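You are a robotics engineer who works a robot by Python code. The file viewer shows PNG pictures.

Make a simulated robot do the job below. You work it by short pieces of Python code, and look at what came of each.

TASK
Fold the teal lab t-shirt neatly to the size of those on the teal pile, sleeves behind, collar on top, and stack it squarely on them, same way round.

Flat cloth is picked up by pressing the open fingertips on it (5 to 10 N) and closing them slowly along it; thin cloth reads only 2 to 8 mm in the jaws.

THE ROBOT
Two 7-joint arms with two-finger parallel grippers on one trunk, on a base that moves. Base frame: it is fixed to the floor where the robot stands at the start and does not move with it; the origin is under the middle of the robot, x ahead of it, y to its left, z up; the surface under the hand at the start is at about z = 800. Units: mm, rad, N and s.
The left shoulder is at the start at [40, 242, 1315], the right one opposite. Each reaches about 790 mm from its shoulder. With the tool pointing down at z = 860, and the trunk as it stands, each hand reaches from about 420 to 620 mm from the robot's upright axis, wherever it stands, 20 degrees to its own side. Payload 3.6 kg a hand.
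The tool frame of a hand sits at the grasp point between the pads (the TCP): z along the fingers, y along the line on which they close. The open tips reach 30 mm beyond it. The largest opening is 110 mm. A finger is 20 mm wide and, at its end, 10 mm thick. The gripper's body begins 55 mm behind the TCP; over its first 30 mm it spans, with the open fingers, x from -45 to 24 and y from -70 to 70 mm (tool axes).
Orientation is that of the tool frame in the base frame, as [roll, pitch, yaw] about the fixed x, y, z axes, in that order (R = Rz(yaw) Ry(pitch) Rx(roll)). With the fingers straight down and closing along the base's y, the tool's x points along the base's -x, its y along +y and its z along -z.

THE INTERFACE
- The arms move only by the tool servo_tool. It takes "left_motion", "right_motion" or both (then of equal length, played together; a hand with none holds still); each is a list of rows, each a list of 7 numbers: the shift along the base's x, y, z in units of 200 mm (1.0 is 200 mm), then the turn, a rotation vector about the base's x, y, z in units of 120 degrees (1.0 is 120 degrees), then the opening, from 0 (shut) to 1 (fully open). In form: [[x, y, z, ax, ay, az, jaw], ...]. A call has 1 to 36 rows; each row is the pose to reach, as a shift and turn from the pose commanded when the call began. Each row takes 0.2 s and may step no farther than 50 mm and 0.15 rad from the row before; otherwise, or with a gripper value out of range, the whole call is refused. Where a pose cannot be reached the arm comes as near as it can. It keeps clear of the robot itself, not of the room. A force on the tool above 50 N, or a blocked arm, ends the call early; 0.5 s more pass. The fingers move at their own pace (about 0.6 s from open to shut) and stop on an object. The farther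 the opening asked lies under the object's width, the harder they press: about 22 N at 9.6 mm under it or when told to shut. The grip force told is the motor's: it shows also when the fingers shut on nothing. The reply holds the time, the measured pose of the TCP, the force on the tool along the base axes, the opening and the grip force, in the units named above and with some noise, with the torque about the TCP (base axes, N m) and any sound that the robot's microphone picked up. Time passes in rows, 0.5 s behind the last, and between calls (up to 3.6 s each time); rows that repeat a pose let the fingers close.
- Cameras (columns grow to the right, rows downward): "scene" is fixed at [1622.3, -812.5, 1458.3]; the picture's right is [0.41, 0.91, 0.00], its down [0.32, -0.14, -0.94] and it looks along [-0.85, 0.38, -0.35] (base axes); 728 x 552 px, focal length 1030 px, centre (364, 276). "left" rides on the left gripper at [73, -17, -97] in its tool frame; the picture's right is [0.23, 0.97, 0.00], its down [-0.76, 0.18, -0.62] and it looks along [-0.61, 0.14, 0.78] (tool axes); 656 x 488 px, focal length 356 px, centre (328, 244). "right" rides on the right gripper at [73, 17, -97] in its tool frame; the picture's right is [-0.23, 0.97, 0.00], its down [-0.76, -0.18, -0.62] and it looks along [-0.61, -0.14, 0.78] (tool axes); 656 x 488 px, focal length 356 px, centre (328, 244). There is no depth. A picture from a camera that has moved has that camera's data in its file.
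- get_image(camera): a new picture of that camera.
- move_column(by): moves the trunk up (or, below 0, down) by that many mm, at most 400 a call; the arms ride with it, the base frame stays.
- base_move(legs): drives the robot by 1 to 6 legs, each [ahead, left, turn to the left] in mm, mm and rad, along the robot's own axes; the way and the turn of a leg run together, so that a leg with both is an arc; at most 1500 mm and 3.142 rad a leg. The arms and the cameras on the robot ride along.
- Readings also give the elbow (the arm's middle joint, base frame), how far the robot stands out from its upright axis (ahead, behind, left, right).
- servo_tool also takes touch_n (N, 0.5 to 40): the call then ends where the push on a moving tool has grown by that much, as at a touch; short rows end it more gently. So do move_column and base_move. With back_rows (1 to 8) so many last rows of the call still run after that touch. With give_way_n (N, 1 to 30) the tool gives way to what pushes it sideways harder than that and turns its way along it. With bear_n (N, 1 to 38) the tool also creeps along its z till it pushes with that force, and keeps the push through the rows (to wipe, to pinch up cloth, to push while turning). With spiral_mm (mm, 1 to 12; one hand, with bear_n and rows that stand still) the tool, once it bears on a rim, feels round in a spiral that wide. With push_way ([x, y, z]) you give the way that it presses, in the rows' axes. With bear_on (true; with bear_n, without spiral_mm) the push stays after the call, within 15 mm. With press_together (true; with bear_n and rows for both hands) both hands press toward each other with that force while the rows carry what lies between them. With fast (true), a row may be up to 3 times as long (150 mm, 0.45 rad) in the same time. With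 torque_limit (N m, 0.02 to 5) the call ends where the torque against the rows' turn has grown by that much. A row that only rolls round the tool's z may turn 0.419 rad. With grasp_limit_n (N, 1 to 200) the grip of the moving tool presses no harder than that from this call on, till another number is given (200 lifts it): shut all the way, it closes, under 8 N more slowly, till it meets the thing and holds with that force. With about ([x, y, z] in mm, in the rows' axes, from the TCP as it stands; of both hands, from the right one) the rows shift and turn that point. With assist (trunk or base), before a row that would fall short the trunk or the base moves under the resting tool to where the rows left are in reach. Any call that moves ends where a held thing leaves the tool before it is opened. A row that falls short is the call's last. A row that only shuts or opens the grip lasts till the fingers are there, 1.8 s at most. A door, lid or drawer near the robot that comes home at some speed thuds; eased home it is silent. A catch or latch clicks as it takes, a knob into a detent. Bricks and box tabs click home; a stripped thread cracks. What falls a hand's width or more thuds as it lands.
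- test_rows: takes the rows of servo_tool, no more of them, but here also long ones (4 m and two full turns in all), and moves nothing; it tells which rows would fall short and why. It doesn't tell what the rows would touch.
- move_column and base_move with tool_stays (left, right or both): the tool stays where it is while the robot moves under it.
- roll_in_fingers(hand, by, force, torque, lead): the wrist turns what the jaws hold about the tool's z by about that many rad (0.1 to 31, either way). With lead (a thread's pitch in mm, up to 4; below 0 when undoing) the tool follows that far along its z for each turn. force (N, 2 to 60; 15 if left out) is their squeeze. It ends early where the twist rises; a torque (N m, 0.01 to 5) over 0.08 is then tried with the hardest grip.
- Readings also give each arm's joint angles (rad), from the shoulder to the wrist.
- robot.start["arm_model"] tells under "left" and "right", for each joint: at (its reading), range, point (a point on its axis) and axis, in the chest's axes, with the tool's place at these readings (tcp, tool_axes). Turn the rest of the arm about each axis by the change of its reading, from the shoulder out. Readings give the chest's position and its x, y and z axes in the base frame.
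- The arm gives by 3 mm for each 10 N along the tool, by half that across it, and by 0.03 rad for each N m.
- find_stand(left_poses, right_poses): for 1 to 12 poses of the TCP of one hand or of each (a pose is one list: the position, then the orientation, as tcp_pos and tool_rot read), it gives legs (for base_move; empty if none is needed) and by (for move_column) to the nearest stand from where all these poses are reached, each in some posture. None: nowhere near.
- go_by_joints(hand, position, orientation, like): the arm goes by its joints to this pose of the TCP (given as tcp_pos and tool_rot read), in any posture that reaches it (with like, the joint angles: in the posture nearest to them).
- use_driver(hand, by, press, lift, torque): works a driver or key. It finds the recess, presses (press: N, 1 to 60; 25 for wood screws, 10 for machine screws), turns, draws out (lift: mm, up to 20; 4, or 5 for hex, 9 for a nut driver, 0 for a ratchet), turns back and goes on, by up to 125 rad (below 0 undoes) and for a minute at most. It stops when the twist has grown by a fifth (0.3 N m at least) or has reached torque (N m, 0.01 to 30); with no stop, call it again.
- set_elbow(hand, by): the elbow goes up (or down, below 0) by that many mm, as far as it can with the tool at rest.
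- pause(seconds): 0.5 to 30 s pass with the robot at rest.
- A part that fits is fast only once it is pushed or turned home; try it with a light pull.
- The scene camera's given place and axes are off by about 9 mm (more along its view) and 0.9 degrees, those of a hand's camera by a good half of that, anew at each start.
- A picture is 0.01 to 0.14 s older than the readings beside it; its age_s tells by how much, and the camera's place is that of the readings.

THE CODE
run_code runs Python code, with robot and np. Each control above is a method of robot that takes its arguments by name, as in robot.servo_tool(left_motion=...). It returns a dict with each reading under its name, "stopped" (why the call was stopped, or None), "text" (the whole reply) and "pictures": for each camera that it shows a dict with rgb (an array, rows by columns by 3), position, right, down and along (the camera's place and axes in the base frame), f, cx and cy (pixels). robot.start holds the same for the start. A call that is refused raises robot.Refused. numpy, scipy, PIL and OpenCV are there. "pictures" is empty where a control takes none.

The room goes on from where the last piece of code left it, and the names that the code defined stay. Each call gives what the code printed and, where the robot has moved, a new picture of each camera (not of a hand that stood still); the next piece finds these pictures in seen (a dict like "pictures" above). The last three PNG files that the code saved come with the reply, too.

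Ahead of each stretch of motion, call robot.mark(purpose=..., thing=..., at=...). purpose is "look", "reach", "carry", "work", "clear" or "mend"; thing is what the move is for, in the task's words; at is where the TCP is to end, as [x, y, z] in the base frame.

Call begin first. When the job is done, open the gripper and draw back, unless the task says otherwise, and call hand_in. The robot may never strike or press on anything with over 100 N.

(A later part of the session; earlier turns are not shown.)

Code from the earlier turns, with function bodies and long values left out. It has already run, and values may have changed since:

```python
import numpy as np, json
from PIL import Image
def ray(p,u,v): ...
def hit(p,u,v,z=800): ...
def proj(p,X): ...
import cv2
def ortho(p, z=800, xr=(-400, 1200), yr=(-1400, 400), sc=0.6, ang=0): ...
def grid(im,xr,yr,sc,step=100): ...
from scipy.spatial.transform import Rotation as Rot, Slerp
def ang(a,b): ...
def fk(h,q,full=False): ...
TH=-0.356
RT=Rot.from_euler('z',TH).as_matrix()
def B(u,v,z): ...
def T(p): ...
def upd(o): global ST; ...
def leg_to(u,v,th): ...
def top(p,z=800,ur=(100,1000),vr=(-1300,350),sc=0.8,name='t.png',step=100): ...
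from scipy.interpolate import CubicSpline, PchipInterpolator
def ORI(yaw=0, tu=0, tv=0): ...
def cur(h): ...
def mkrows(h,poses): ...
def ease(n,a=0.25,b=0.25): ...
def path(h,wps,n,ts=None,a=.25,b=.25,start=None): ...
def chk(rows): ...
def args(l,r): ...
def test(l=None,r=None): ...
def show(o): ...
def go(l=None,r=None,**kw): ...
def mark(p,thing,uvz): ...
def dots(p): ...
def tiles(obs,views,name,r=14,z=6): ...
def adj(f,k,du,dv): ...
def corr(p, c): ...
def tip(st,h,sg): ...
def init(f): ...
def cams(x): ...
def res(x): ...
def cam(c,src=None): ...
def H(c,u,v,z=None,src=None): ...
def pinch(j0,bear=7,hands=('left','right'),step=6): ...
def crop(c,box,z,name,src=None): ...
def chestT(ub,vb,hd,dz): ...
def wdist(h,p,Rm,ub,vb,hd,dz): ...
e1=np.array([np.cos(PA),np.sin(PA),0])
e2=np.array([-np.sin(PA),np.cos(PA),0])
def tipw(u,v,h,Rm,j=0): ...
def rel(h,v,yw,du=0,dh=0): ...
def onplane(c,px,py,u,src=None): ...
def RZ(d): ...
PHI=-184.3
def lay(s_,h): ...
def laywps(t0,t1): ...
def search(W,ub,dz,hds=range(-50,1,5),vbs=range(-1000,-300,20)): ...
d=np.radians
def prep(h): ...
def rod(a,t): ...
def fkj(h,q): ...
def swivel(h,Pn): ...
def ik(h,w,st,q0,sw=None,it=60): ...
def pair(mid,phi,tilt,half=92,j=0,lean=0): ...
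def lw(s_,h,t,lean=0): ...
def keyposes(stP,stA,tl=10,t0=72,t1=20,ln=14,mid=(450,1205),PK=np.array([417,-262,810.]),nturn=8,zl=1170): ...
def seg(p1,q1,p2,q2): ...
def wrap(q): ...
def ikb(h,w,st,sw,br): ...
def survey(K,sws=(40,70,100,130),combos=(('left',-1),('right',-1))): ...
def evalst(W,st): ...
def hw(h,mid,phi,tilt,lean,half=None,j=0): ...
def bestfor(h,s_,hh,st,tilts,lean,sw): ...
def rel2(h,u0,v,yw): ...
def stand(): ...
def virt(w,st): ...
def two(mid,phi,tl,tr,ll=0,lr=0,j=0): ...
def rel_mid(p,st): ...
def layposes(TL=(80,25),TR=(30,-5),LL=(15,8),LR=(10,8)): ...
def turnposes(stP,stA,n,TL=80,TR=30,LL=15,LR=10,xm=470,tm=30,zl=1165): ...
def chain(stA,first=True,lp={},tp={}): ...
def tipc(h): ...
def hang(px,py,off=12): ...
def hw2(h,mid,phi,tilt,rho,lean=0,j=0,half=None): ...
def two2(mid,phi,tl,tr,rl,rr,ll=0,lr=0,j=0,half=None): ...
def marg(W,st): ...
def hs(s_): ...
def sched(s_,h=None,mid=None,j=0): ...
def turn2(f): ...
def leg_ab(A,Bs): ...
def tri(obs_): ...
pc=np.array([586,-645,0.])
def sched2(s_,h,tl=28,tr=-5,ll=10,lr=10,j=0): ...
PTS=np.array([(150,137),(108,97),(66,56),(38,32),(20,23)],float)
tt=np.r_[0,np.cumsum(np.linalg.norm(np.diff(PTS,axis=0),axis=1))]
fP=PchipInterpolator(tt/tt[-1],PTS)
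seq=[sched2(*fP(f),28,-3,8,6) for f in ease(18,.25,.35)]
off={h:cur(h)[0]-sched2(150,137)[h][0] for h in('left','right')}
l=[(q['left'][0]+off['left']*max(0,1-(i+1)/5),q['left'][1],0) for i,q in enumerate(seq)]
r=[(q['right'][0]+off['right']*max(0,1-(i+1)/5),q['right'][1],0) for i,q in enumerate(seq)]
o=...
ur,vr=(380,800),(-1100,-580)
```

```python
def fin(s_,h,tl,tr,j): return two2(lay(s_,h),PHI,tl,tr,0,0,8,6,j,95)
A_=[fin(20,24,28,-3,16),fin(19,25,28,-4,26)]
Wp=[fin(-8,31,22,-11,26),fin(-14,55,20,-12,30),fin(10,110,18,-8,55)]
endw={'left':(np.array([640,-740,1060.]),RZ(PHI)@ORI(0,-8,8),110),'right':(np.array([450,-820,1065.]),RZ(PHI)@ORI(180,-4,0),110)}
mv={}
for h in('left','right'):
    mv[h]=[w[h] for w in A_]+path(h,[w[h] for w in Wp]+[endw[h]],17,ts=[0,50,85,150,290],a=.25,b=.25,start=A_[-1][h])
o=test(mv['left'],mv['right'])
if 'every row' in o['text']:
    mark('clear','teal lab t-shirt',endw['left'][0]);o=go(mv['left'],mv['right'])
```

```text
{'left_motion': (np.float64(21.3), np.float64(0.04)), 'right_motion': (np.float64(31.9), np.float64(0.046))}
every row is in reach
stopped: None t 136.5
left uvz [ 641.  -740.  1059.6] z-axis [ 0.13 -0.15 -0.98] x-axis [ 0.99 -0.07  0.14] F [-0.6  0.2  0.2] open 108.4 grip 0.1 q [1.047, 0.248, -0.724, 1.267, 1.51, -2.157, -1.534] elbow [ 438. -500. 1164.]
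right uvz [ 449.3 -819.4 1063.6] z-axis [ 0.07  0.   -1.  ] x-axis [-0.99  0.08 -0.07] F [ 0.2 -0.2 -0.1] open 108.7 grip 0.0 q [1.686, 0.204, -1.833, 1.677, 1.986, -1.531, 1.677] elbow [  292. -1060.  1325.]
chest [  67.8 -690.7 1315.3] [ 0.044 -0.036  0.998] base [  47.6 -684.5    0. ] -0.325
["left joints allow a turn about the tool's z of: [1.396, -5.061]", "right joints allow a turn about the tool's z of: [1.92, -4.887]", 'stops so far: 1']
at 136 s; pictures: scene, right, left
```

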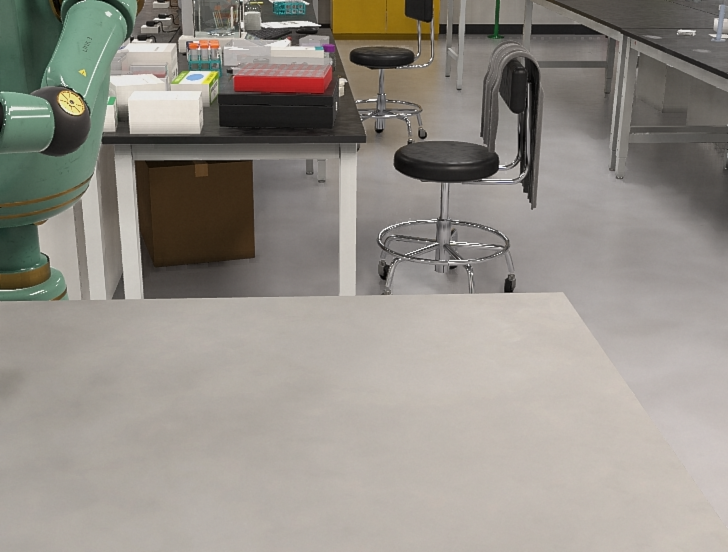

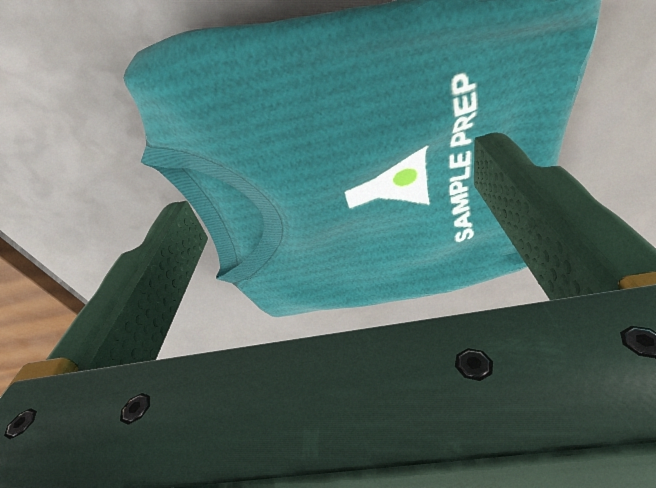

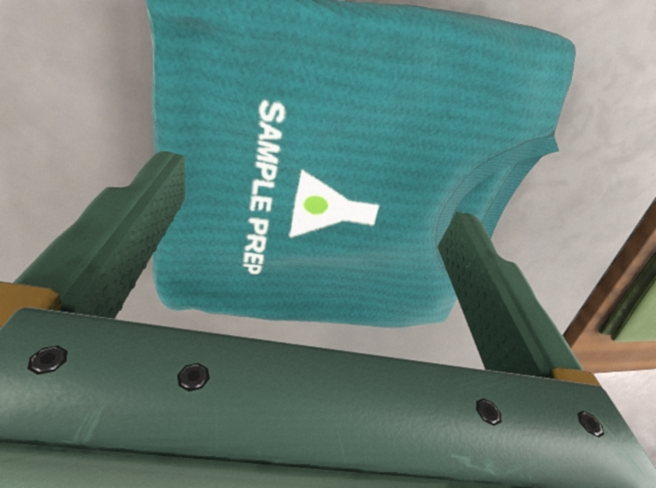

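```python
V13=dict(seen)
R_,L_=cam('right'),cam('left')
dr,dl=dots(seen['right']),dots(seen['left']);print(dr,dl)
print('dot',tri([(R_,dr[0][0]),(L_,dl[0][0])]))
print('far neck tip',tri([(R_,(217,280)),(L_,(558,152))]))
print('far shoulder',tri([(R_,(272,316)),(L_,(575,44))]))
print('near shoulder',tri([(R_,(124,76)),(L_,(447,321))]))
print('flask base far',tri([(R_,(429,205)),(L_,(303,170))]),'near',tri([(R_,(428,146)),(L_,(290,238))]))
ur,vr=(370,790),(-1070,-580);scl=2.2
def px(u,v):return (int((vr[1]-v)*scl),int((ur[1]-u)*scl))
outl=np.array([px(*p) for p in((450,-638),(588,-642),(724,-659),(700,-980),(630,-1006),(478,-995),(428,-962))],'i4')
for c_,nm in((R_,'a.png'),(L_,'b.png')):
    im=grid(ortho(c_,868,ur,vr,scl,TH),ur,vr,scl,50);cv2.polylines(im,[outl],True,(255,0,0),1);Image.fromarray(im).save(nm)
```

```text
[((np.float64(405.3), np.float64(177.4)), np.int32(340))] [((np.float64(315.7), np.float64(205.2)), np.int32(381))]
dot (array([ 567.9, -775.8,  868.4]), [array([ 1.7, -0.9]), array([ 1.9, -0.2])])
far neck tip (array([  636.9, -1008.9,   866.1]), [array([ 2.2, -2.4]), array([4.4, 0.5])])
far shoulder (array([ 725.3, -977.8,  864.2]), [array([ 1.8, -2. ]), array([ 5. , -0.1])])
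near shoulder (array([ 414.5, -964.4,  863.8]), [array([ 1.8, -1.4]), array([1.4, 0.3])])
flask base far (array([ 602.6, -759.5,  873.9]), [array([ 1.4, -0.7]), array([ 1.7, -0.2])]) near (array([ 537.4, -753.6,  877.6]), [array([ 1.6, -0.8]), array([ 1.5, -0.3])])
at 136 s; pictures: a.png, b.png
```

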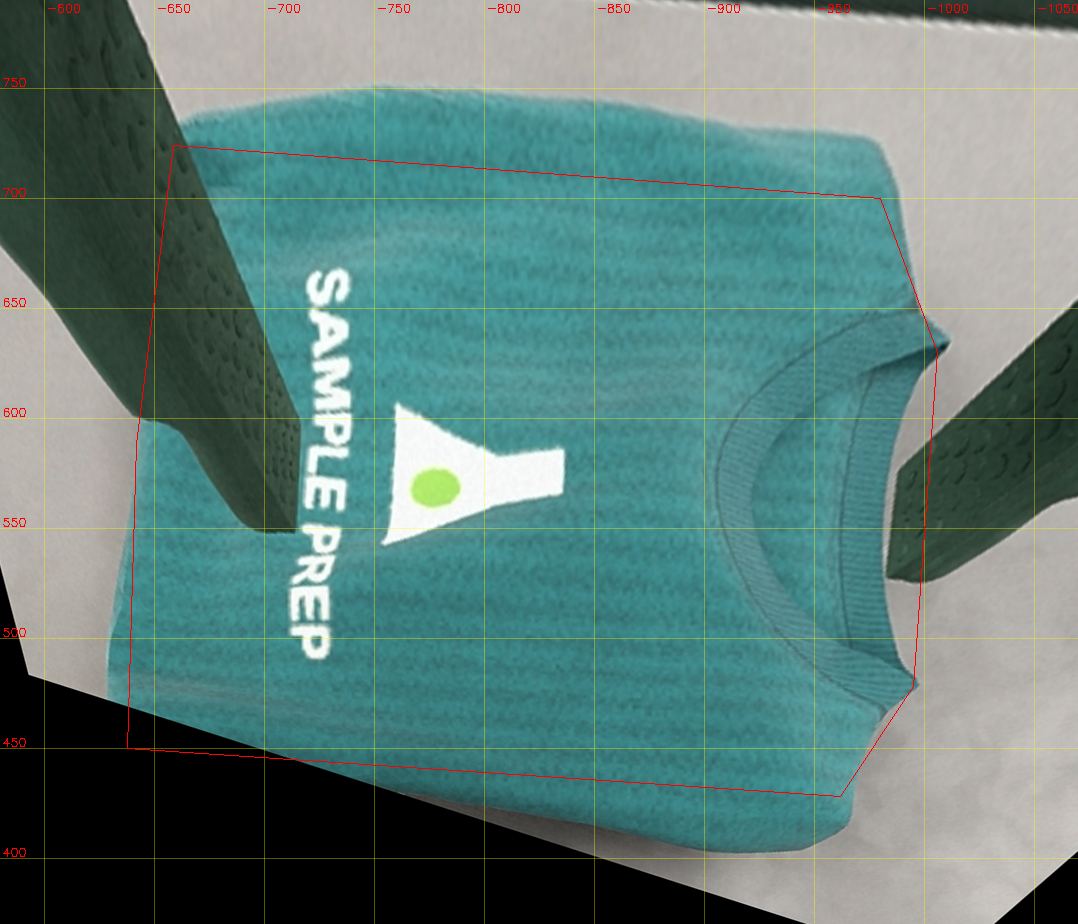

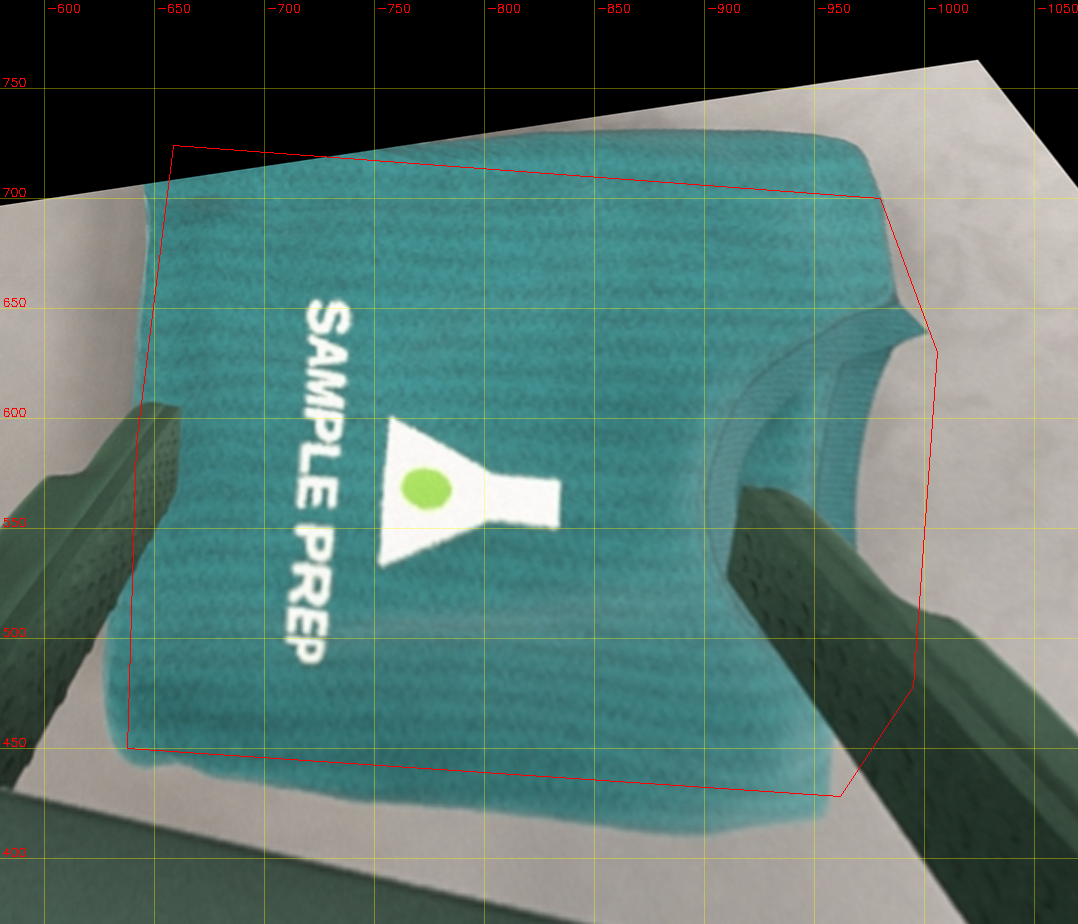

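```python
def PP(a,s_,z): return pc+e1*a-e2*s_+np.array([0,0,z])
def AS(p): q=np.array(p)-pc;return np.array([q@e1,-q@e2,p[2]]).round(1)
def pw(h,a,s_,z,j,lean=0,yaw=0,tilt=0):
    Rm=RZ(PHI+yaw)@Rot.from_euler('x',tilt,degrees=True).as_matrix()@ORI(0 if h=='left' else 180,-lean,0)
    return (PP(a,s_,z)-30*Rm[:,2],Rm,j)
r=path('right',[pw('right',-184,245,925,95,0,-3),pw('right',-184,248,856,95,0,-3)],11,a=.3,b=.4)
o=test(None,r)
if 'every row' in o['text']:
    mark('reach','teal lab t-shirt',r[-1][0]);o=go(None,r)
    V14=robot.get_image(camera='left')['pictures']
```

```text
{'right_motion': (np.float64(26.9), np.float64(0.015))}
every row is in reach
stopped: None t 138.9
left uvz [ 641.  -739.8 1059.6] z-axis [ 0.13 -0.15 -0.98] x-axis [ 0.99 -0.07  0.14] F [-0.3 -0.1  0.2] open 108.4 grip 0.0 q [1.045, 0.25, -0.724, 1.269, 1.51, -2.155, -1.534] elbow [ 437. -499. 1164.]
right uvz [ 384.1 -878.   885.8] z-axis [-0.01 -0.   -1.  ] x-axis [-0.99  0.12  0.01] F [ 0.1 -0.1 -0.1] open 96.7 grip 0.0 q [1.335, 0.346, -1.99, 1.66, 1.581, -1.304, 1.618] elbow [  253. -1094.  1216.]
chest [  67.8 -690.7 1315.3] [ 0.044 -0.036  0.998] base [  47.6 -684.6    0. ] -0.325
["right joints allow a turn about the tool's z of: [1.396, -4.538]", 'stops so far: 1']
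at 139 s; pictures: scene, right
```

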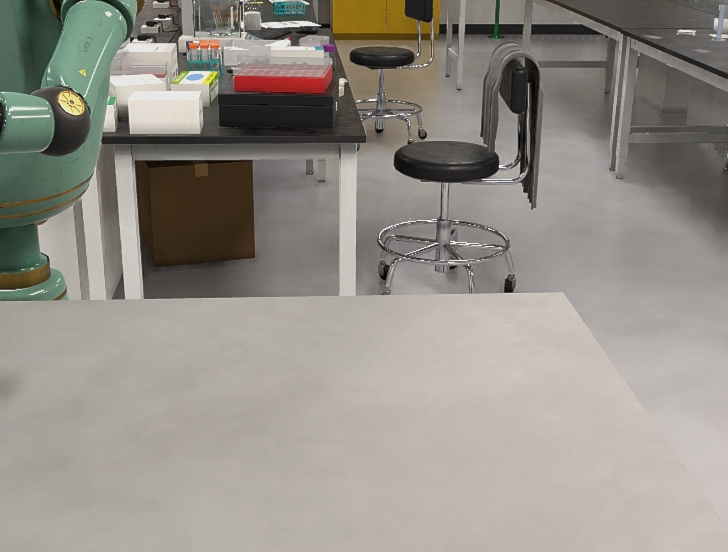

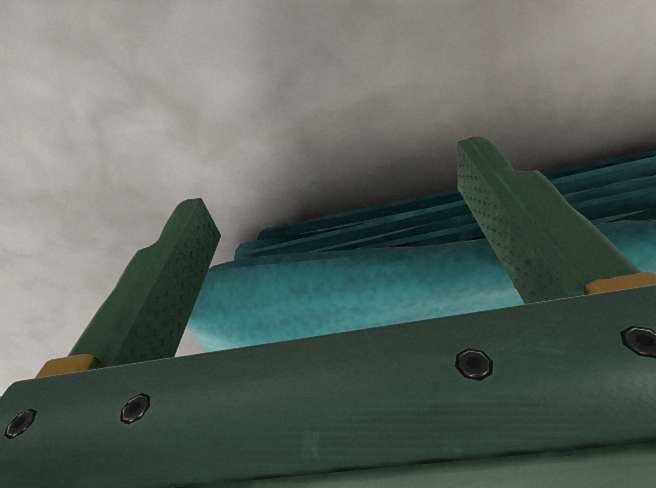

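```python
V15=dict(seen)
a_=seen['right']['rgb'][130:370,150:656].astype(float);a_=(255*(a_/255)**.6).astype('u1');Image.fromarray(a_).resize((1518,720),Image.LANCZOS).save('a.png')
Image.fromarray(V14['left']['rgb']).resize((1312,976),Image.LANCZOS).save('b.png')
def ona(c_,px_,py_,a):
    o_,d_=ray(c_,px_,py_);o_=T(o_)-pc;d_=T(d_);t=(a-o_@e1)/(d_@e1);return AS(o_+t*d_+pc)
c_=cam('right')
for (px_,py_),a in(((240,260),-161),((350,252),-158),((480,238),-153),((620,220),-147),((260,230),-135),((235,255),-135)):print((px_,py_),ona(c_,px_,py_,a))
```

```text
(240, 260) [-161.   295.4  858.8]
(350, 252) [-158.   245.5  866.1]
(480, 238) [-153.   194.3  868.6]
(620, 220) [-147.   142.9  868.2]
(260, 230) [-135.   306.7  797.3]
(235, 255) [-135.   319.3  817.8]
at 139 s; pictures: a.png, b.png
```

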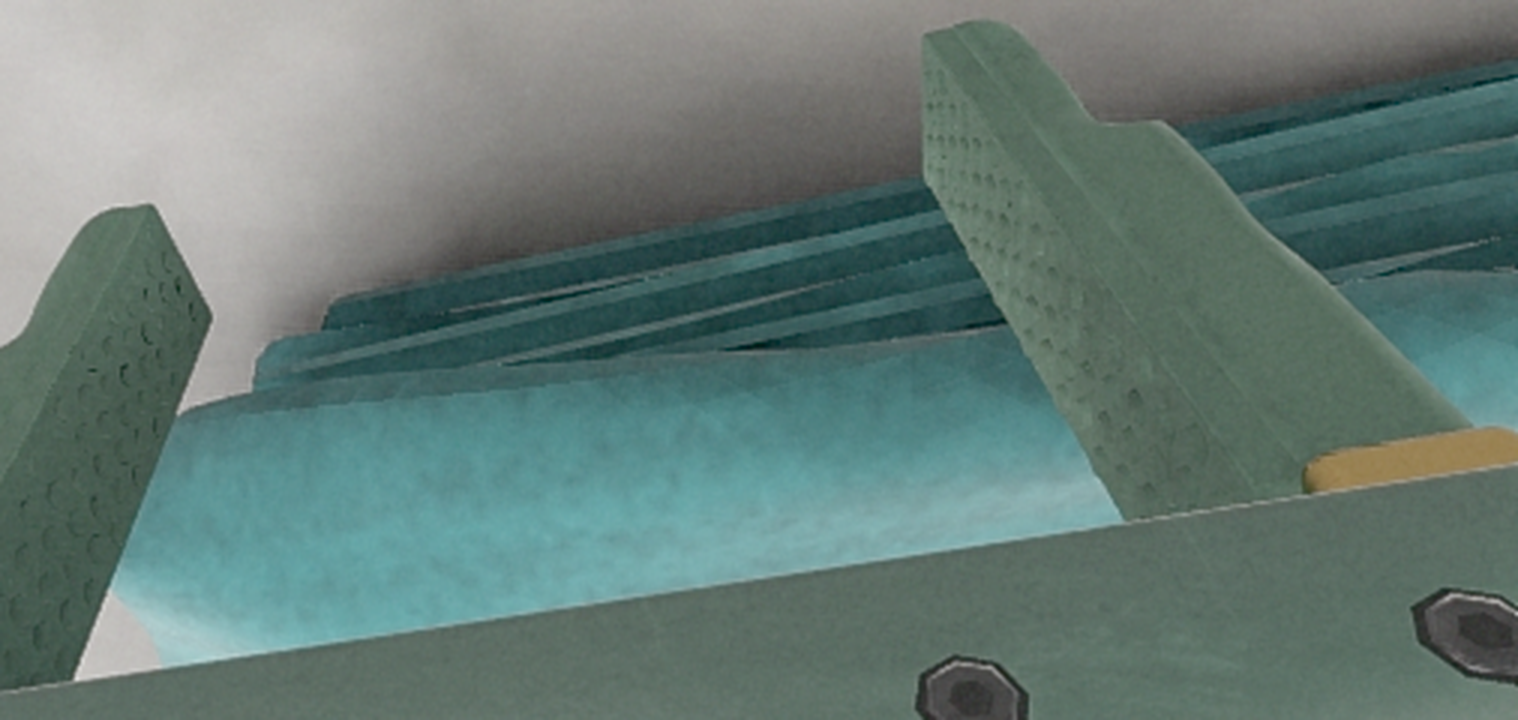

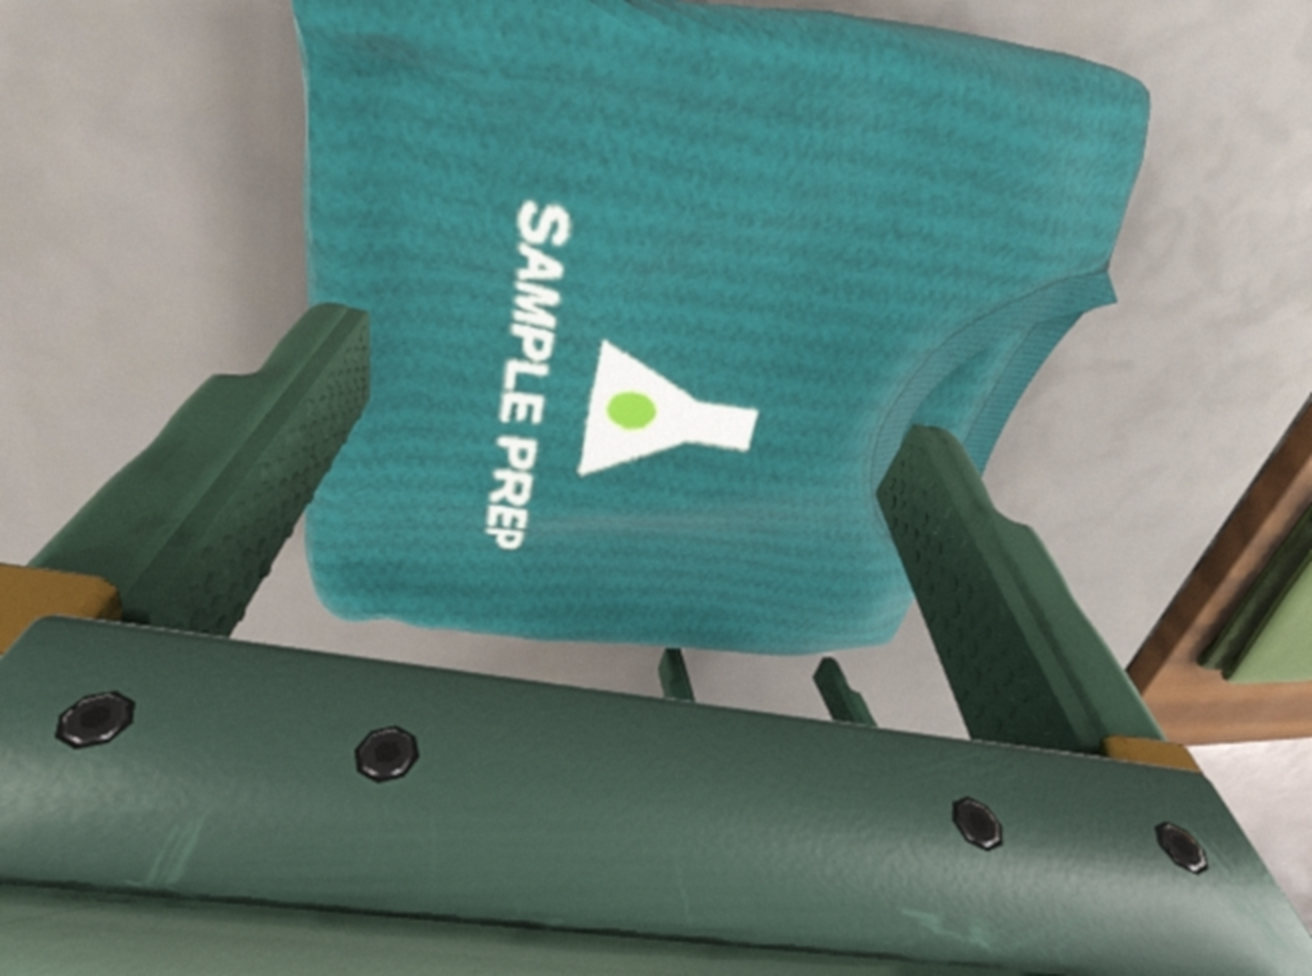

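```python
r=path('right',[pw('right',-172,247,854,95,0,-3),pw('right',-147,246,846,95,0,0)],8,a=.3,b=.3)
o=test(None,r)
if 'every row' in o['text']:
    mark('work','teal lab t-shirt',r[-1][0]);o=go(None,r,touch_n=4)
    V14b=robot.get_image(camera='left')['pictures']
    Image.fromarray(np.hstack([V14['left']['rgb'][:350,120:600],V14b['left']['rgb'][:350,120:600]])).resize((1728,630),Image.LANCZOS).save('b.png')
```

```text
{'right_motion': (np.float64(6.1), np.float64(0.012))}
every row is in reach
stopped: stopped in row 8 (right hand): the force on the tool changed by as much as was asked; the commanded pose now lies on the row's line, as far along as the tool got t 141.4
left uvz [ 641.  -739.7 1059.5] z-axis [ 0.13 -0.15 -0.98] x-axis [ 0.99 -0.07  0.14] F [-0.6  0.1  0. ] open 108.4 grip 0.1 q [1.045, 0.25, -0.724, 1.269, 1.51, -2.155, -1.534] elbow [ 437. -499. 1164.]
right uvz [ 418.4 -879.   877.9] z-axis [ 0.  0. -1.] x-axis [-1.    0.08  0.  ] F [-0.3 -0.4  0.1] open 93.9 grip 0.1 q [1.307, 0.29, -1.951, 1.494, 1.625, -1.286, 1.449] elbow [  260. -1078.  1208.]
chest [  67.7 -690.6 1315.3] [ 0.044 -0.036  0.998] base [  47.7 -684.6    0. ] -0.325
["right joints allow a turn about the tool's z of: [1.571, -4.363]", 'stops so far: 1', "stopped in row 8 (right hand): the force on the tool changed by as much as was asked; the commanded pose now lies on the row's line, as far along as the tool got"]
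at 141 s; pictures: scene, right, b.png
```

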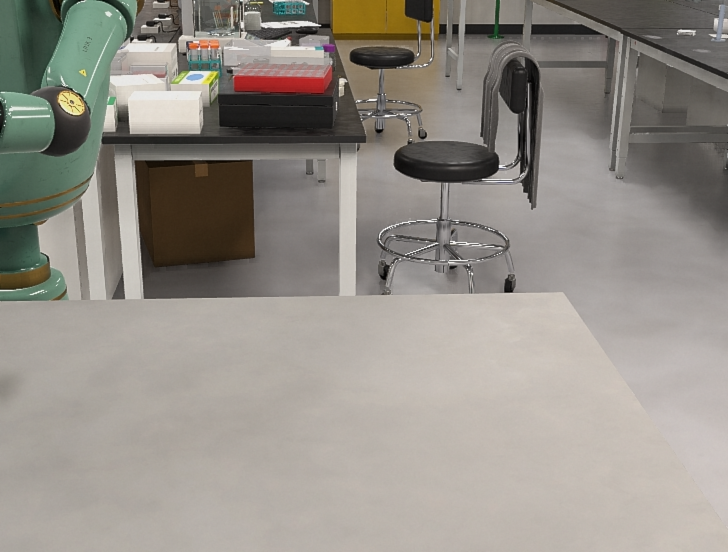

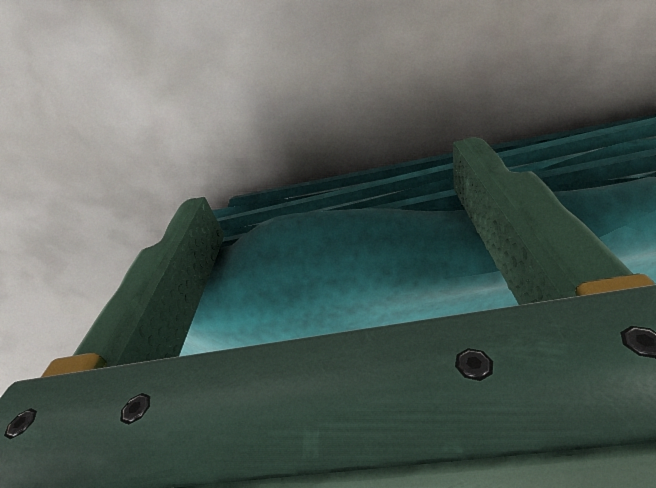

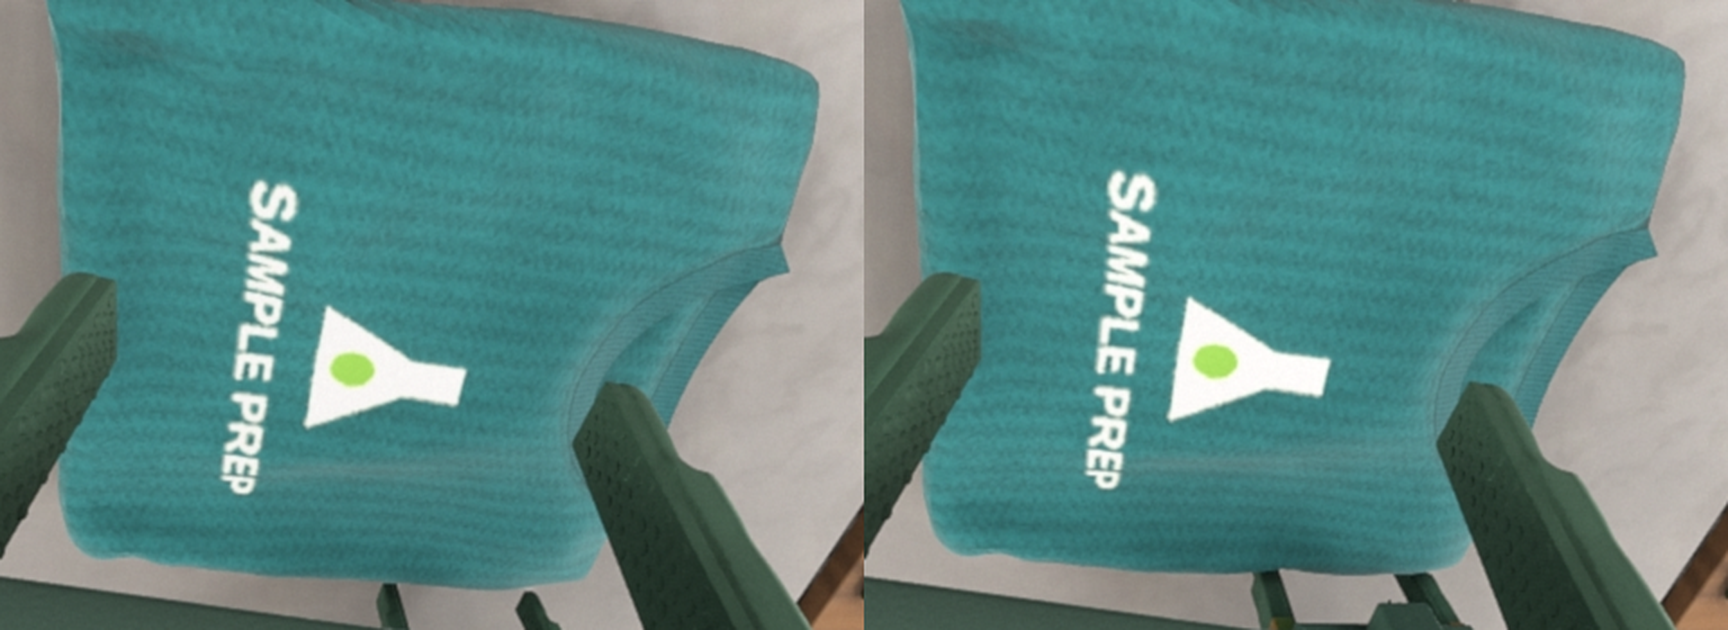

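```python
V16=dict(seen);c2=cam('right');c1=cam('right',V15)
print('pile bottom corner before',AS(H('right',260,230,803,V15)),'now',AS(H('right',230,199,803)))
print('pile bottom edge before',AS(H('right',655,150,803,V15)),'now',AS(H('right',655,116,803)))
for (px_,py_),z in(((270,218),857),((350,209),861),((440,211),866),((600,184),868)):print((px_,py_),AS(H('right',px_,py_,z)))
for V in(V14,V14b):
    dd=dots(V['left'])[0][0];print('dot',AS(H('left',*dd,870,V)))
print(AS(tipc('right')))
ur,vr=(370,790),(-1070,-580)
Image.fromarray(np.hstack([grid(ortho(cam('left',V),868,ur,vr,1.7,TH),ur,vr,1.7,50) for V in(V14,V14b)])).save('b.png')
a_=seen['right']['rgb'][100:370,150:656].astype(float);a_=(255*(a_/255)**.6).astype('u1');Image.fromarray(a_).resize((1518,810),Image.LANCZOS).save('a.png')
```

```text
pile bottom corner before [-138.6  304.2  803. ] now [-130.6  305.8  803. ]
pile bottom edge before [-130.3   85.1  803. ] now [-125.6   92.4  803. ]
(270, 218) [-147.  270.  857.]
(350, 209) [-146.3  238.5  861. ]
(440, 211) [-141.1  207.4  866. ]
(600, 184) [-140.9  156.   868. ]
dot [ -8.1 129.7 870. ]
dot [ -3.8 128.2 870. ]
[-149.6  245.8  847.9]
at 141 s; pictures: b.png, a.png
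```

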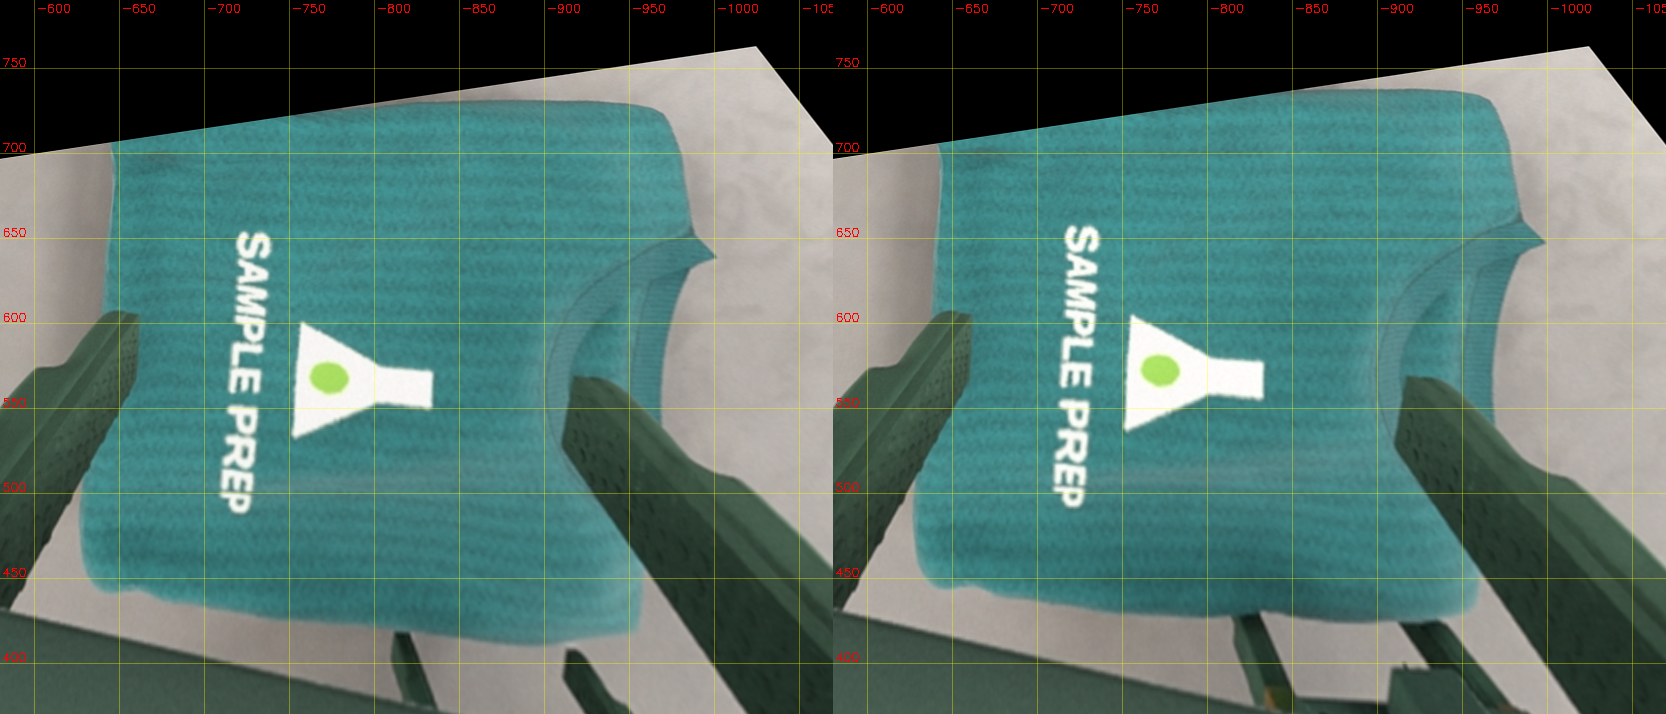

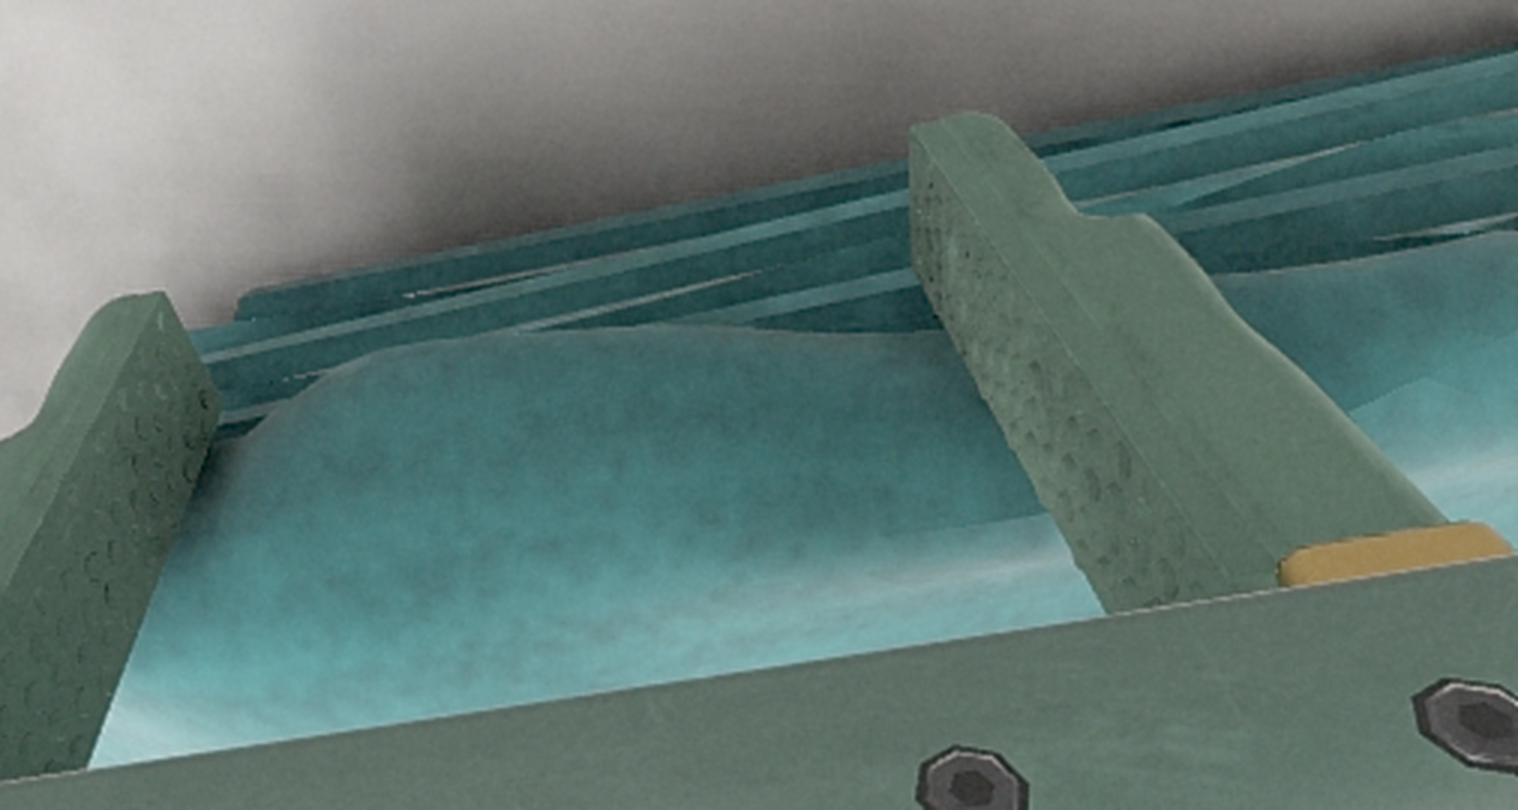

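```python
r=path('right',[pw('right',-150,246,859,95,0,0),pw('right',-140,246,861,95,0,1),pw('right',-120,246,861,95,0,3)],10,a=.3,b=.3)
o=test(None,r)
if 'every row' in o['text']:
    mark('work','teal lab t-shirt',r[-1][0]);o=go(None,r,touch_n=2.5)
    V14c=robot.get_image(camera='left')['pictures']
    Image.fromarray(np.hstack([V14b['left']['rgb'][:350,120:600],V14c['left']['rgb'][:350,120:600]])).resize((1728,630),Image.LANCZOS).save('b.png')
    print(AS(tipc('right')),'dot',AS(H('left',*dots(V14c['left'])[0][0],870,V14c)))
```

```text
{'right_motion': (np.float64(6.6), np.float64(0.009))}
every row is in reach
stopped: None t 143.8
left uvz [ 641.  -739.7 1059.5] z-axis [ 0.13 -0.15 -0.98] x-axis [ 0.99 -0.07  0.14] F [-0.4  0.1  0.3] open 108.4 grip 0.1 q [1.045, 0.25, -0.724, 1.269, 1.51, -2.155, -1.534] elbow [ 437. -499. 1164.]
right uvz [ 447.9 -881.9  891.3] z-axis [-0. -0. -1.] x-axis [-1.    0.02  0.  ] F [-0.6 -0.1  0. ] open 93.9 grip 0.0 q [1.325, 0.248, -1.911, 1.382, 1.709, -1.326, 1.306] elbow [  269. -1067.  1213.]
chest [  67.7 -690.6 1315.3] [ 0.044 -0.036  0.998] base [  47.6 -684.6    0. ] -0.325
["right joints allow a turn about the tool's z of: [1.92, -4.189]", 'stops so far: 1']
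[-120.1  246.6  861.3] dot [ -2.8 128.3 870. ]
at 144 s; pictures: scene, right, b.png
```

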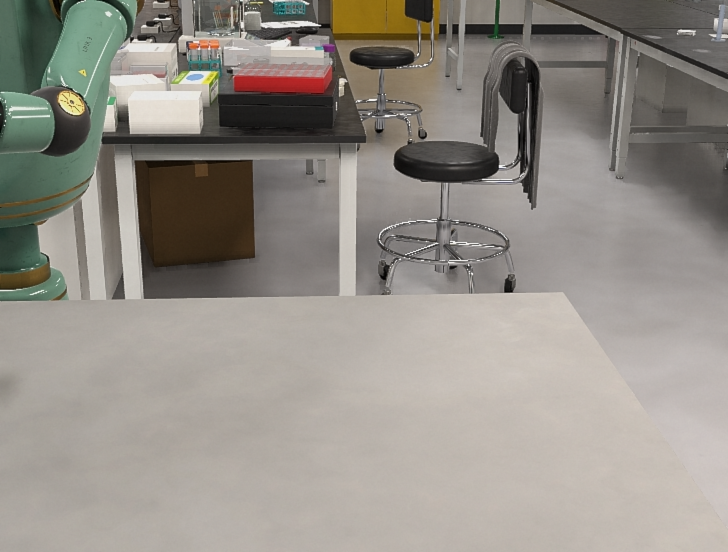

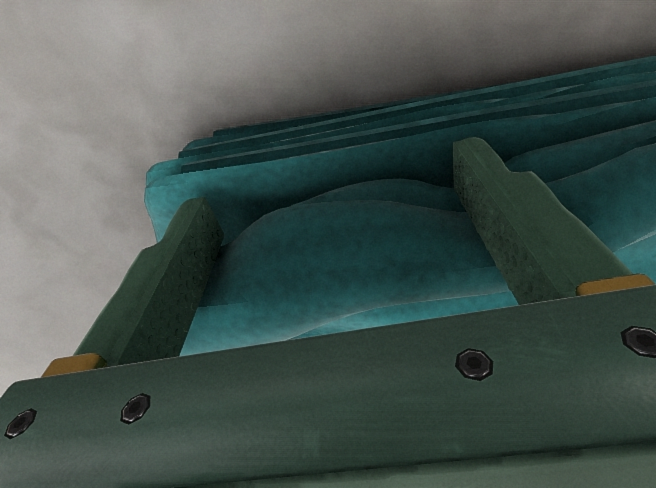

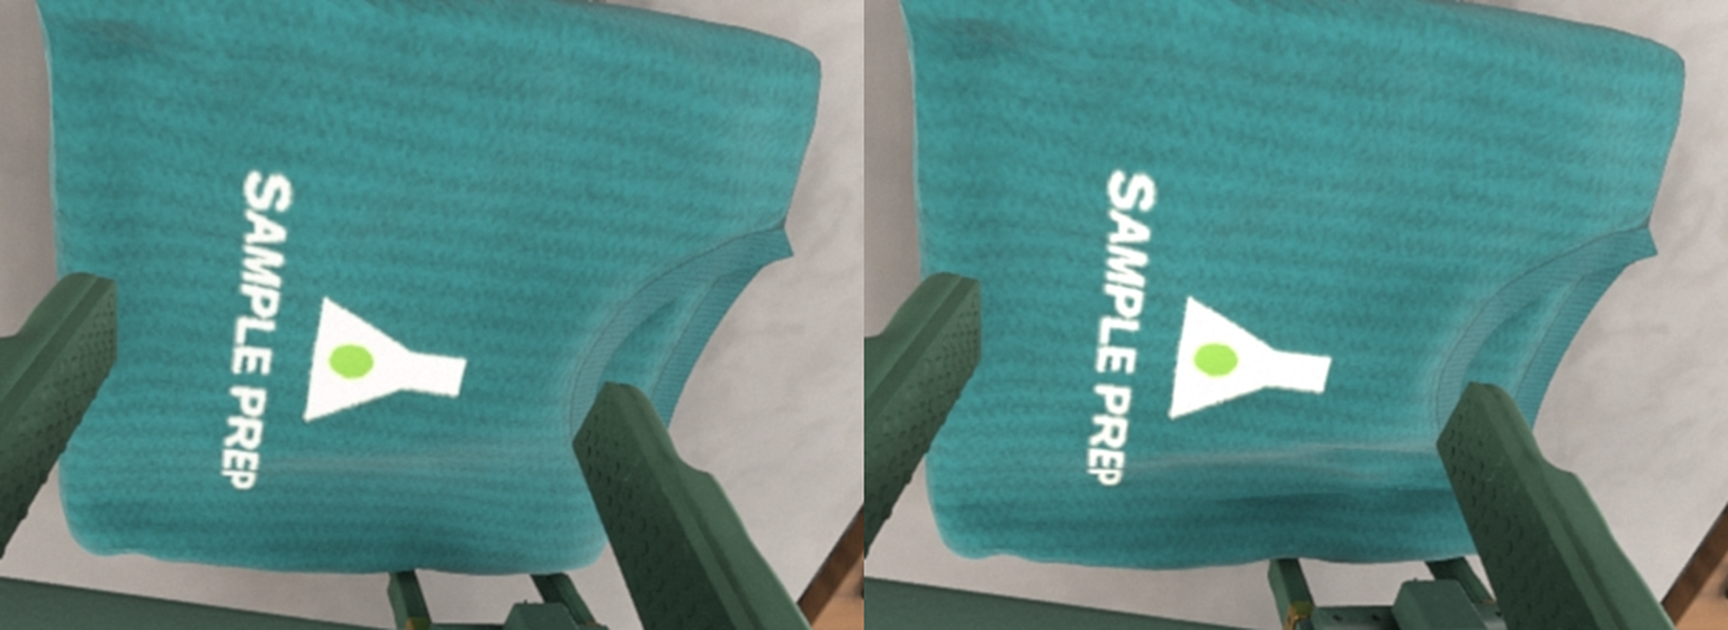

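```python
r=path('right',[pw('right',-150,246,866,95,0,2),pw('right',-175,235,920,105,0,1),pw('right',-150,190,1030,110,2,0)],12,a=.3,b=.3)
o=test(None,r)
if 'every row' in o['text']:
    mark('clear','teal lab t-shirt',r[-1][0]);o=go(None,r)
    V17={'left':robot.get_image(camera='left')['pictures']['left'],'right':robot.get_image(camera='right')['pictures']['right']}
    def topAS(c_,z,scl=2.0,ar=(-200,210),sr=(-40,400)):
        Hh=int((ar[1]-ar[0])*scl);Ww=int((sr[1]-sr[0])*scl)
        A,S=np.meshgrid(ar[1]-(np.arange(Hh)+.5)/scl,sr[0]+(np.arange(Ww)+.5)/scl,indexing='ij')
        X=(pc+A[...,None]*e1-S[...,None]*e2+np.array([0,0,z]))@RT.T-c_['position'];dd=X@c_['along']
        im=cv2.remap(np.ascontiguousarray(c_['rgb']),(c_['cx']+c_['f']*(X@c_['right'])/dd-.5).astype('f4'),(c_['cy']+c_['f']*(X@c_['down'])/dd-.5).astype('f4'),cv2.INTER_CUBIC)
        ov=im.copy()
        for a in range(-150,201,50):cv2.line(ov,(0,int((ar[1]-a)*scl)),(Ww,int((ar[1]-a)*scl)),(255,255,0),1);cv2.putText(im,str(a),(2,int((ar[1]-a)*scl)-2),0,.45,(255,0,0),1)
        for s_ in range(0,400,50):cv2.line(ov,(int((s_-sr[0])*scl),0),(int((s_-sr[0])*scl),Hh),(255,255,0),1);cv2.putText(im,str(s_),(int((s_-sr[0])*scl)+2,14),0,.45,(255,0,0),1)
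        return cv2.addWeighted(ov,.3,im,.7,0)
    Image.fromarray(np.hstack([topAS(cam(h,V17),868,1.9) for h in('right','left')])).save('b.png')
```

```text
{'right_motion': (np.float64(26.0), np.float64(0.009))}
every row is in reach
stopped: None t 147.1
left uvz [ 641.  -739.7 1059.5] z-axis [ 0.13 -0.15 -0.98] x-axis [ 0.99 -0.07  0.14] F [-0.4  0.2  0. ] open 108.4 grip 0.0 q [1.045, 0.25, -0.724, 1.269, 1.51, -2.155, -1.534] elbow [ 437. -499. 1164.]
right uvz [ 421.1 -822.6 1060.3] z-axis [ 0.04 -0.   -1.  ] x-axis [-1.    0.07 -0.04] F [-0.1 -0.3 -0.1] open 110.0 grip 0.1 q [1.691, 0.243, -1.847, 1.78, 1.991, -1.539, 1.73] elbow [  286. -1070.  1326.]
chest [  67.8 -690.6 1315.3] [ 0.044 -0.036  0.998] base [  47.6 -684.6    0. ] -0.325
["right joints allow a turn about the tool's z of: [1.92, -5.236]", 'stops so far: 1']
at 147 s; pictures: scene, right, b.png
```

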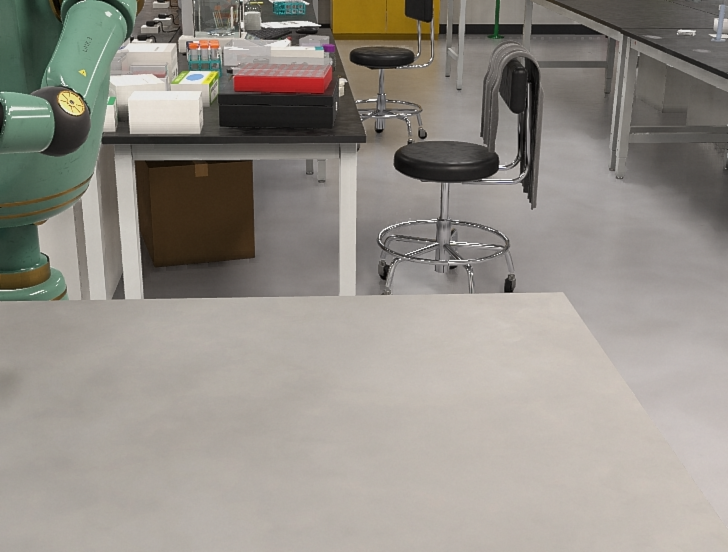

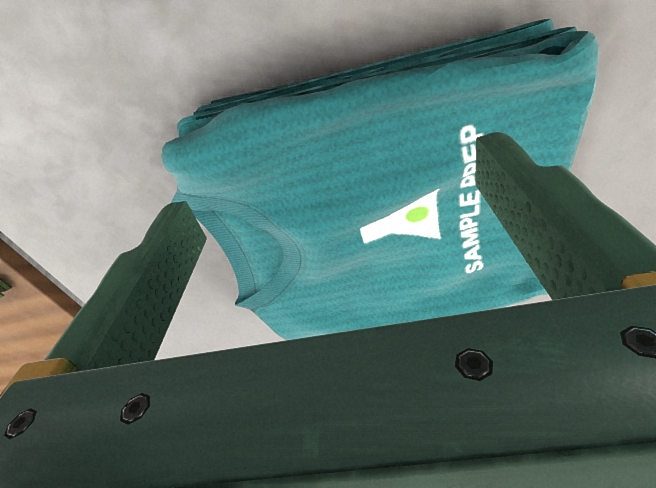

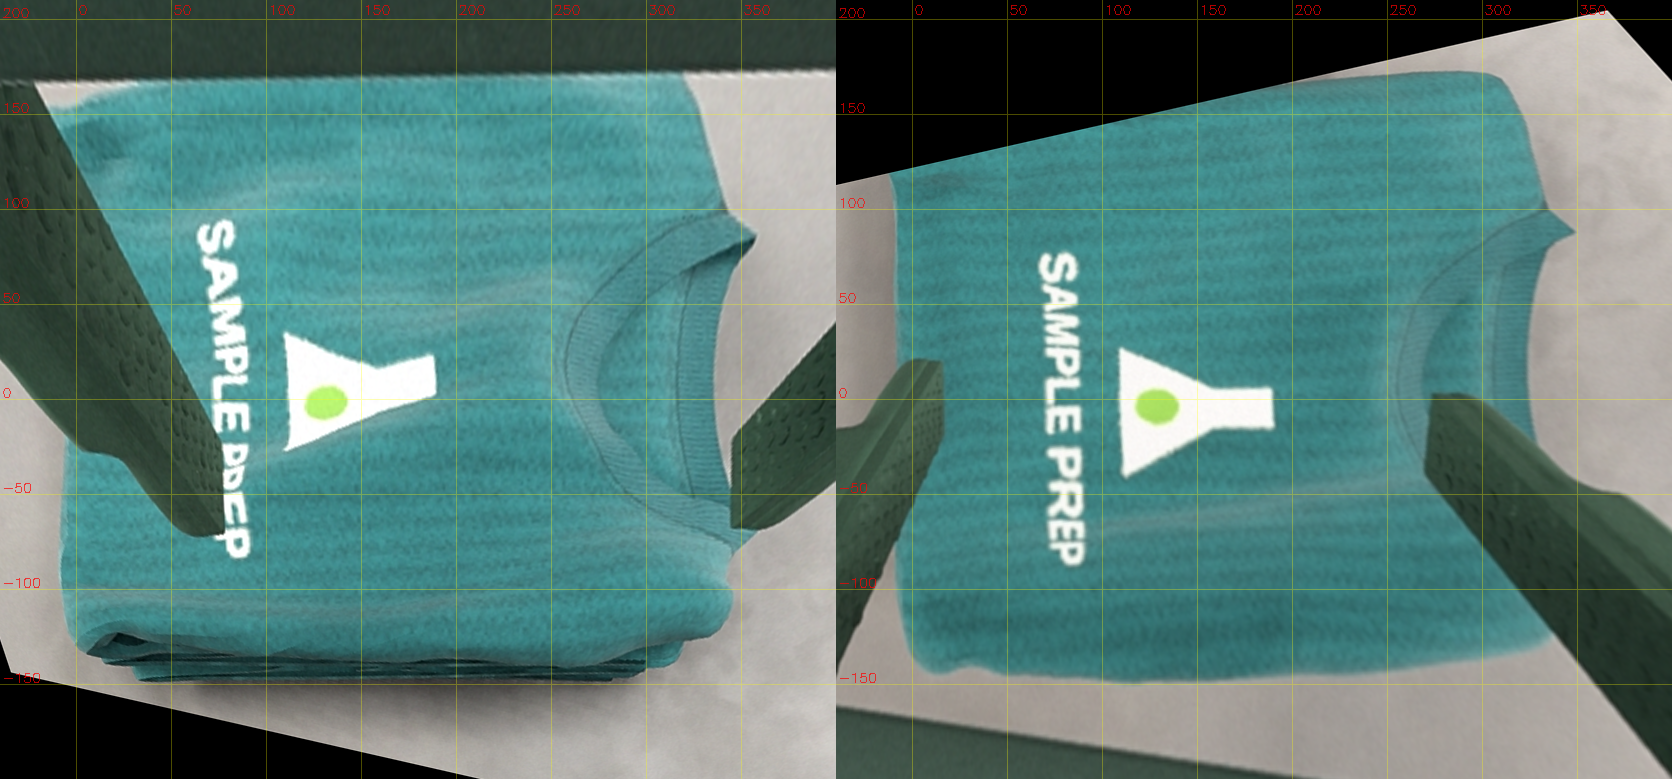

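```python
stC=(22,-812,d(-55),0)
Wl=[pw('left',200,240,930,95,12,3),pw('left',198,244,854,95,12,3),pw('left',140,244,863,95,8,-3)]
print([round(wdist('left',w[0],w[1],*stC)) for w in Wl])
o=robot.test_rows(**args([virt(cur('left')+(110,),stC)]+[virt(w,stC) for w in Wl],None));print(o['text'][:400])
legs=[leg_ab(stand(),(24,-722,d(-25))),leg_ab((24,-722,d(-25)),stC)]
p=np.array(stand()[:3]);um=[]
for lg in legs:
    for k in range(100):
        c_,s__=np.cos(p[2]),np.sin(p[2]);p=p+np.array([c_*lg[0]-s__*lg[1],s__*lg[0]+c_*lg[1],lg[2]])/100;um.append(p[0])
print(np.round(um[::20]),p)
if 'every row' in o['text']:
    mark('reach','teal lab t-shirt',cur('left')[0]);o=upd(robot.base_move(legs=legs,tool_stays='left'));show(o)
```

```text
[546, 573, 530]
every row is in reach
[47. 43. 38. 34. 29. 24. 28. 29. 29. 26.] [  22.25642447 -812.01816371   -0.95993109]
stopped: None t 151.7
left uvz [ 640.7 -741.2 1059.7] z-axis [ 0.13 -0.15 -0.98] x-axis [ 0.99 -0.07  0.14] F [-0.2  0.2  0.2] open 108.4 grip 0.2 q [0.314, 1.194, -0.192, 1.868, 1.799, -1.895, -1.497] elbow [ 468. -468. 1205.]
right uvz [  304.5 -1064.1  1059.9] z-axis [ 0.03 -0.02 -1.  ] x-axis [-0.87  0.49 -0.04] F [ 0.1 -0.3  0. ] open 110.0 grip 0.0 q [1.693, 0.244, -1.847, 1.782, 1.991, -1.539, 1.731] elbow [   75. -1230.  1326.]
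chest [  42.9 -792.4 1314.5] [ 0.025 -0.052  0.998] base [  28.2 -777.6    0. ] -0.773
['stops so far: 1', 'cut short: leg 2']
at 152 s; pictures: scene, right
```

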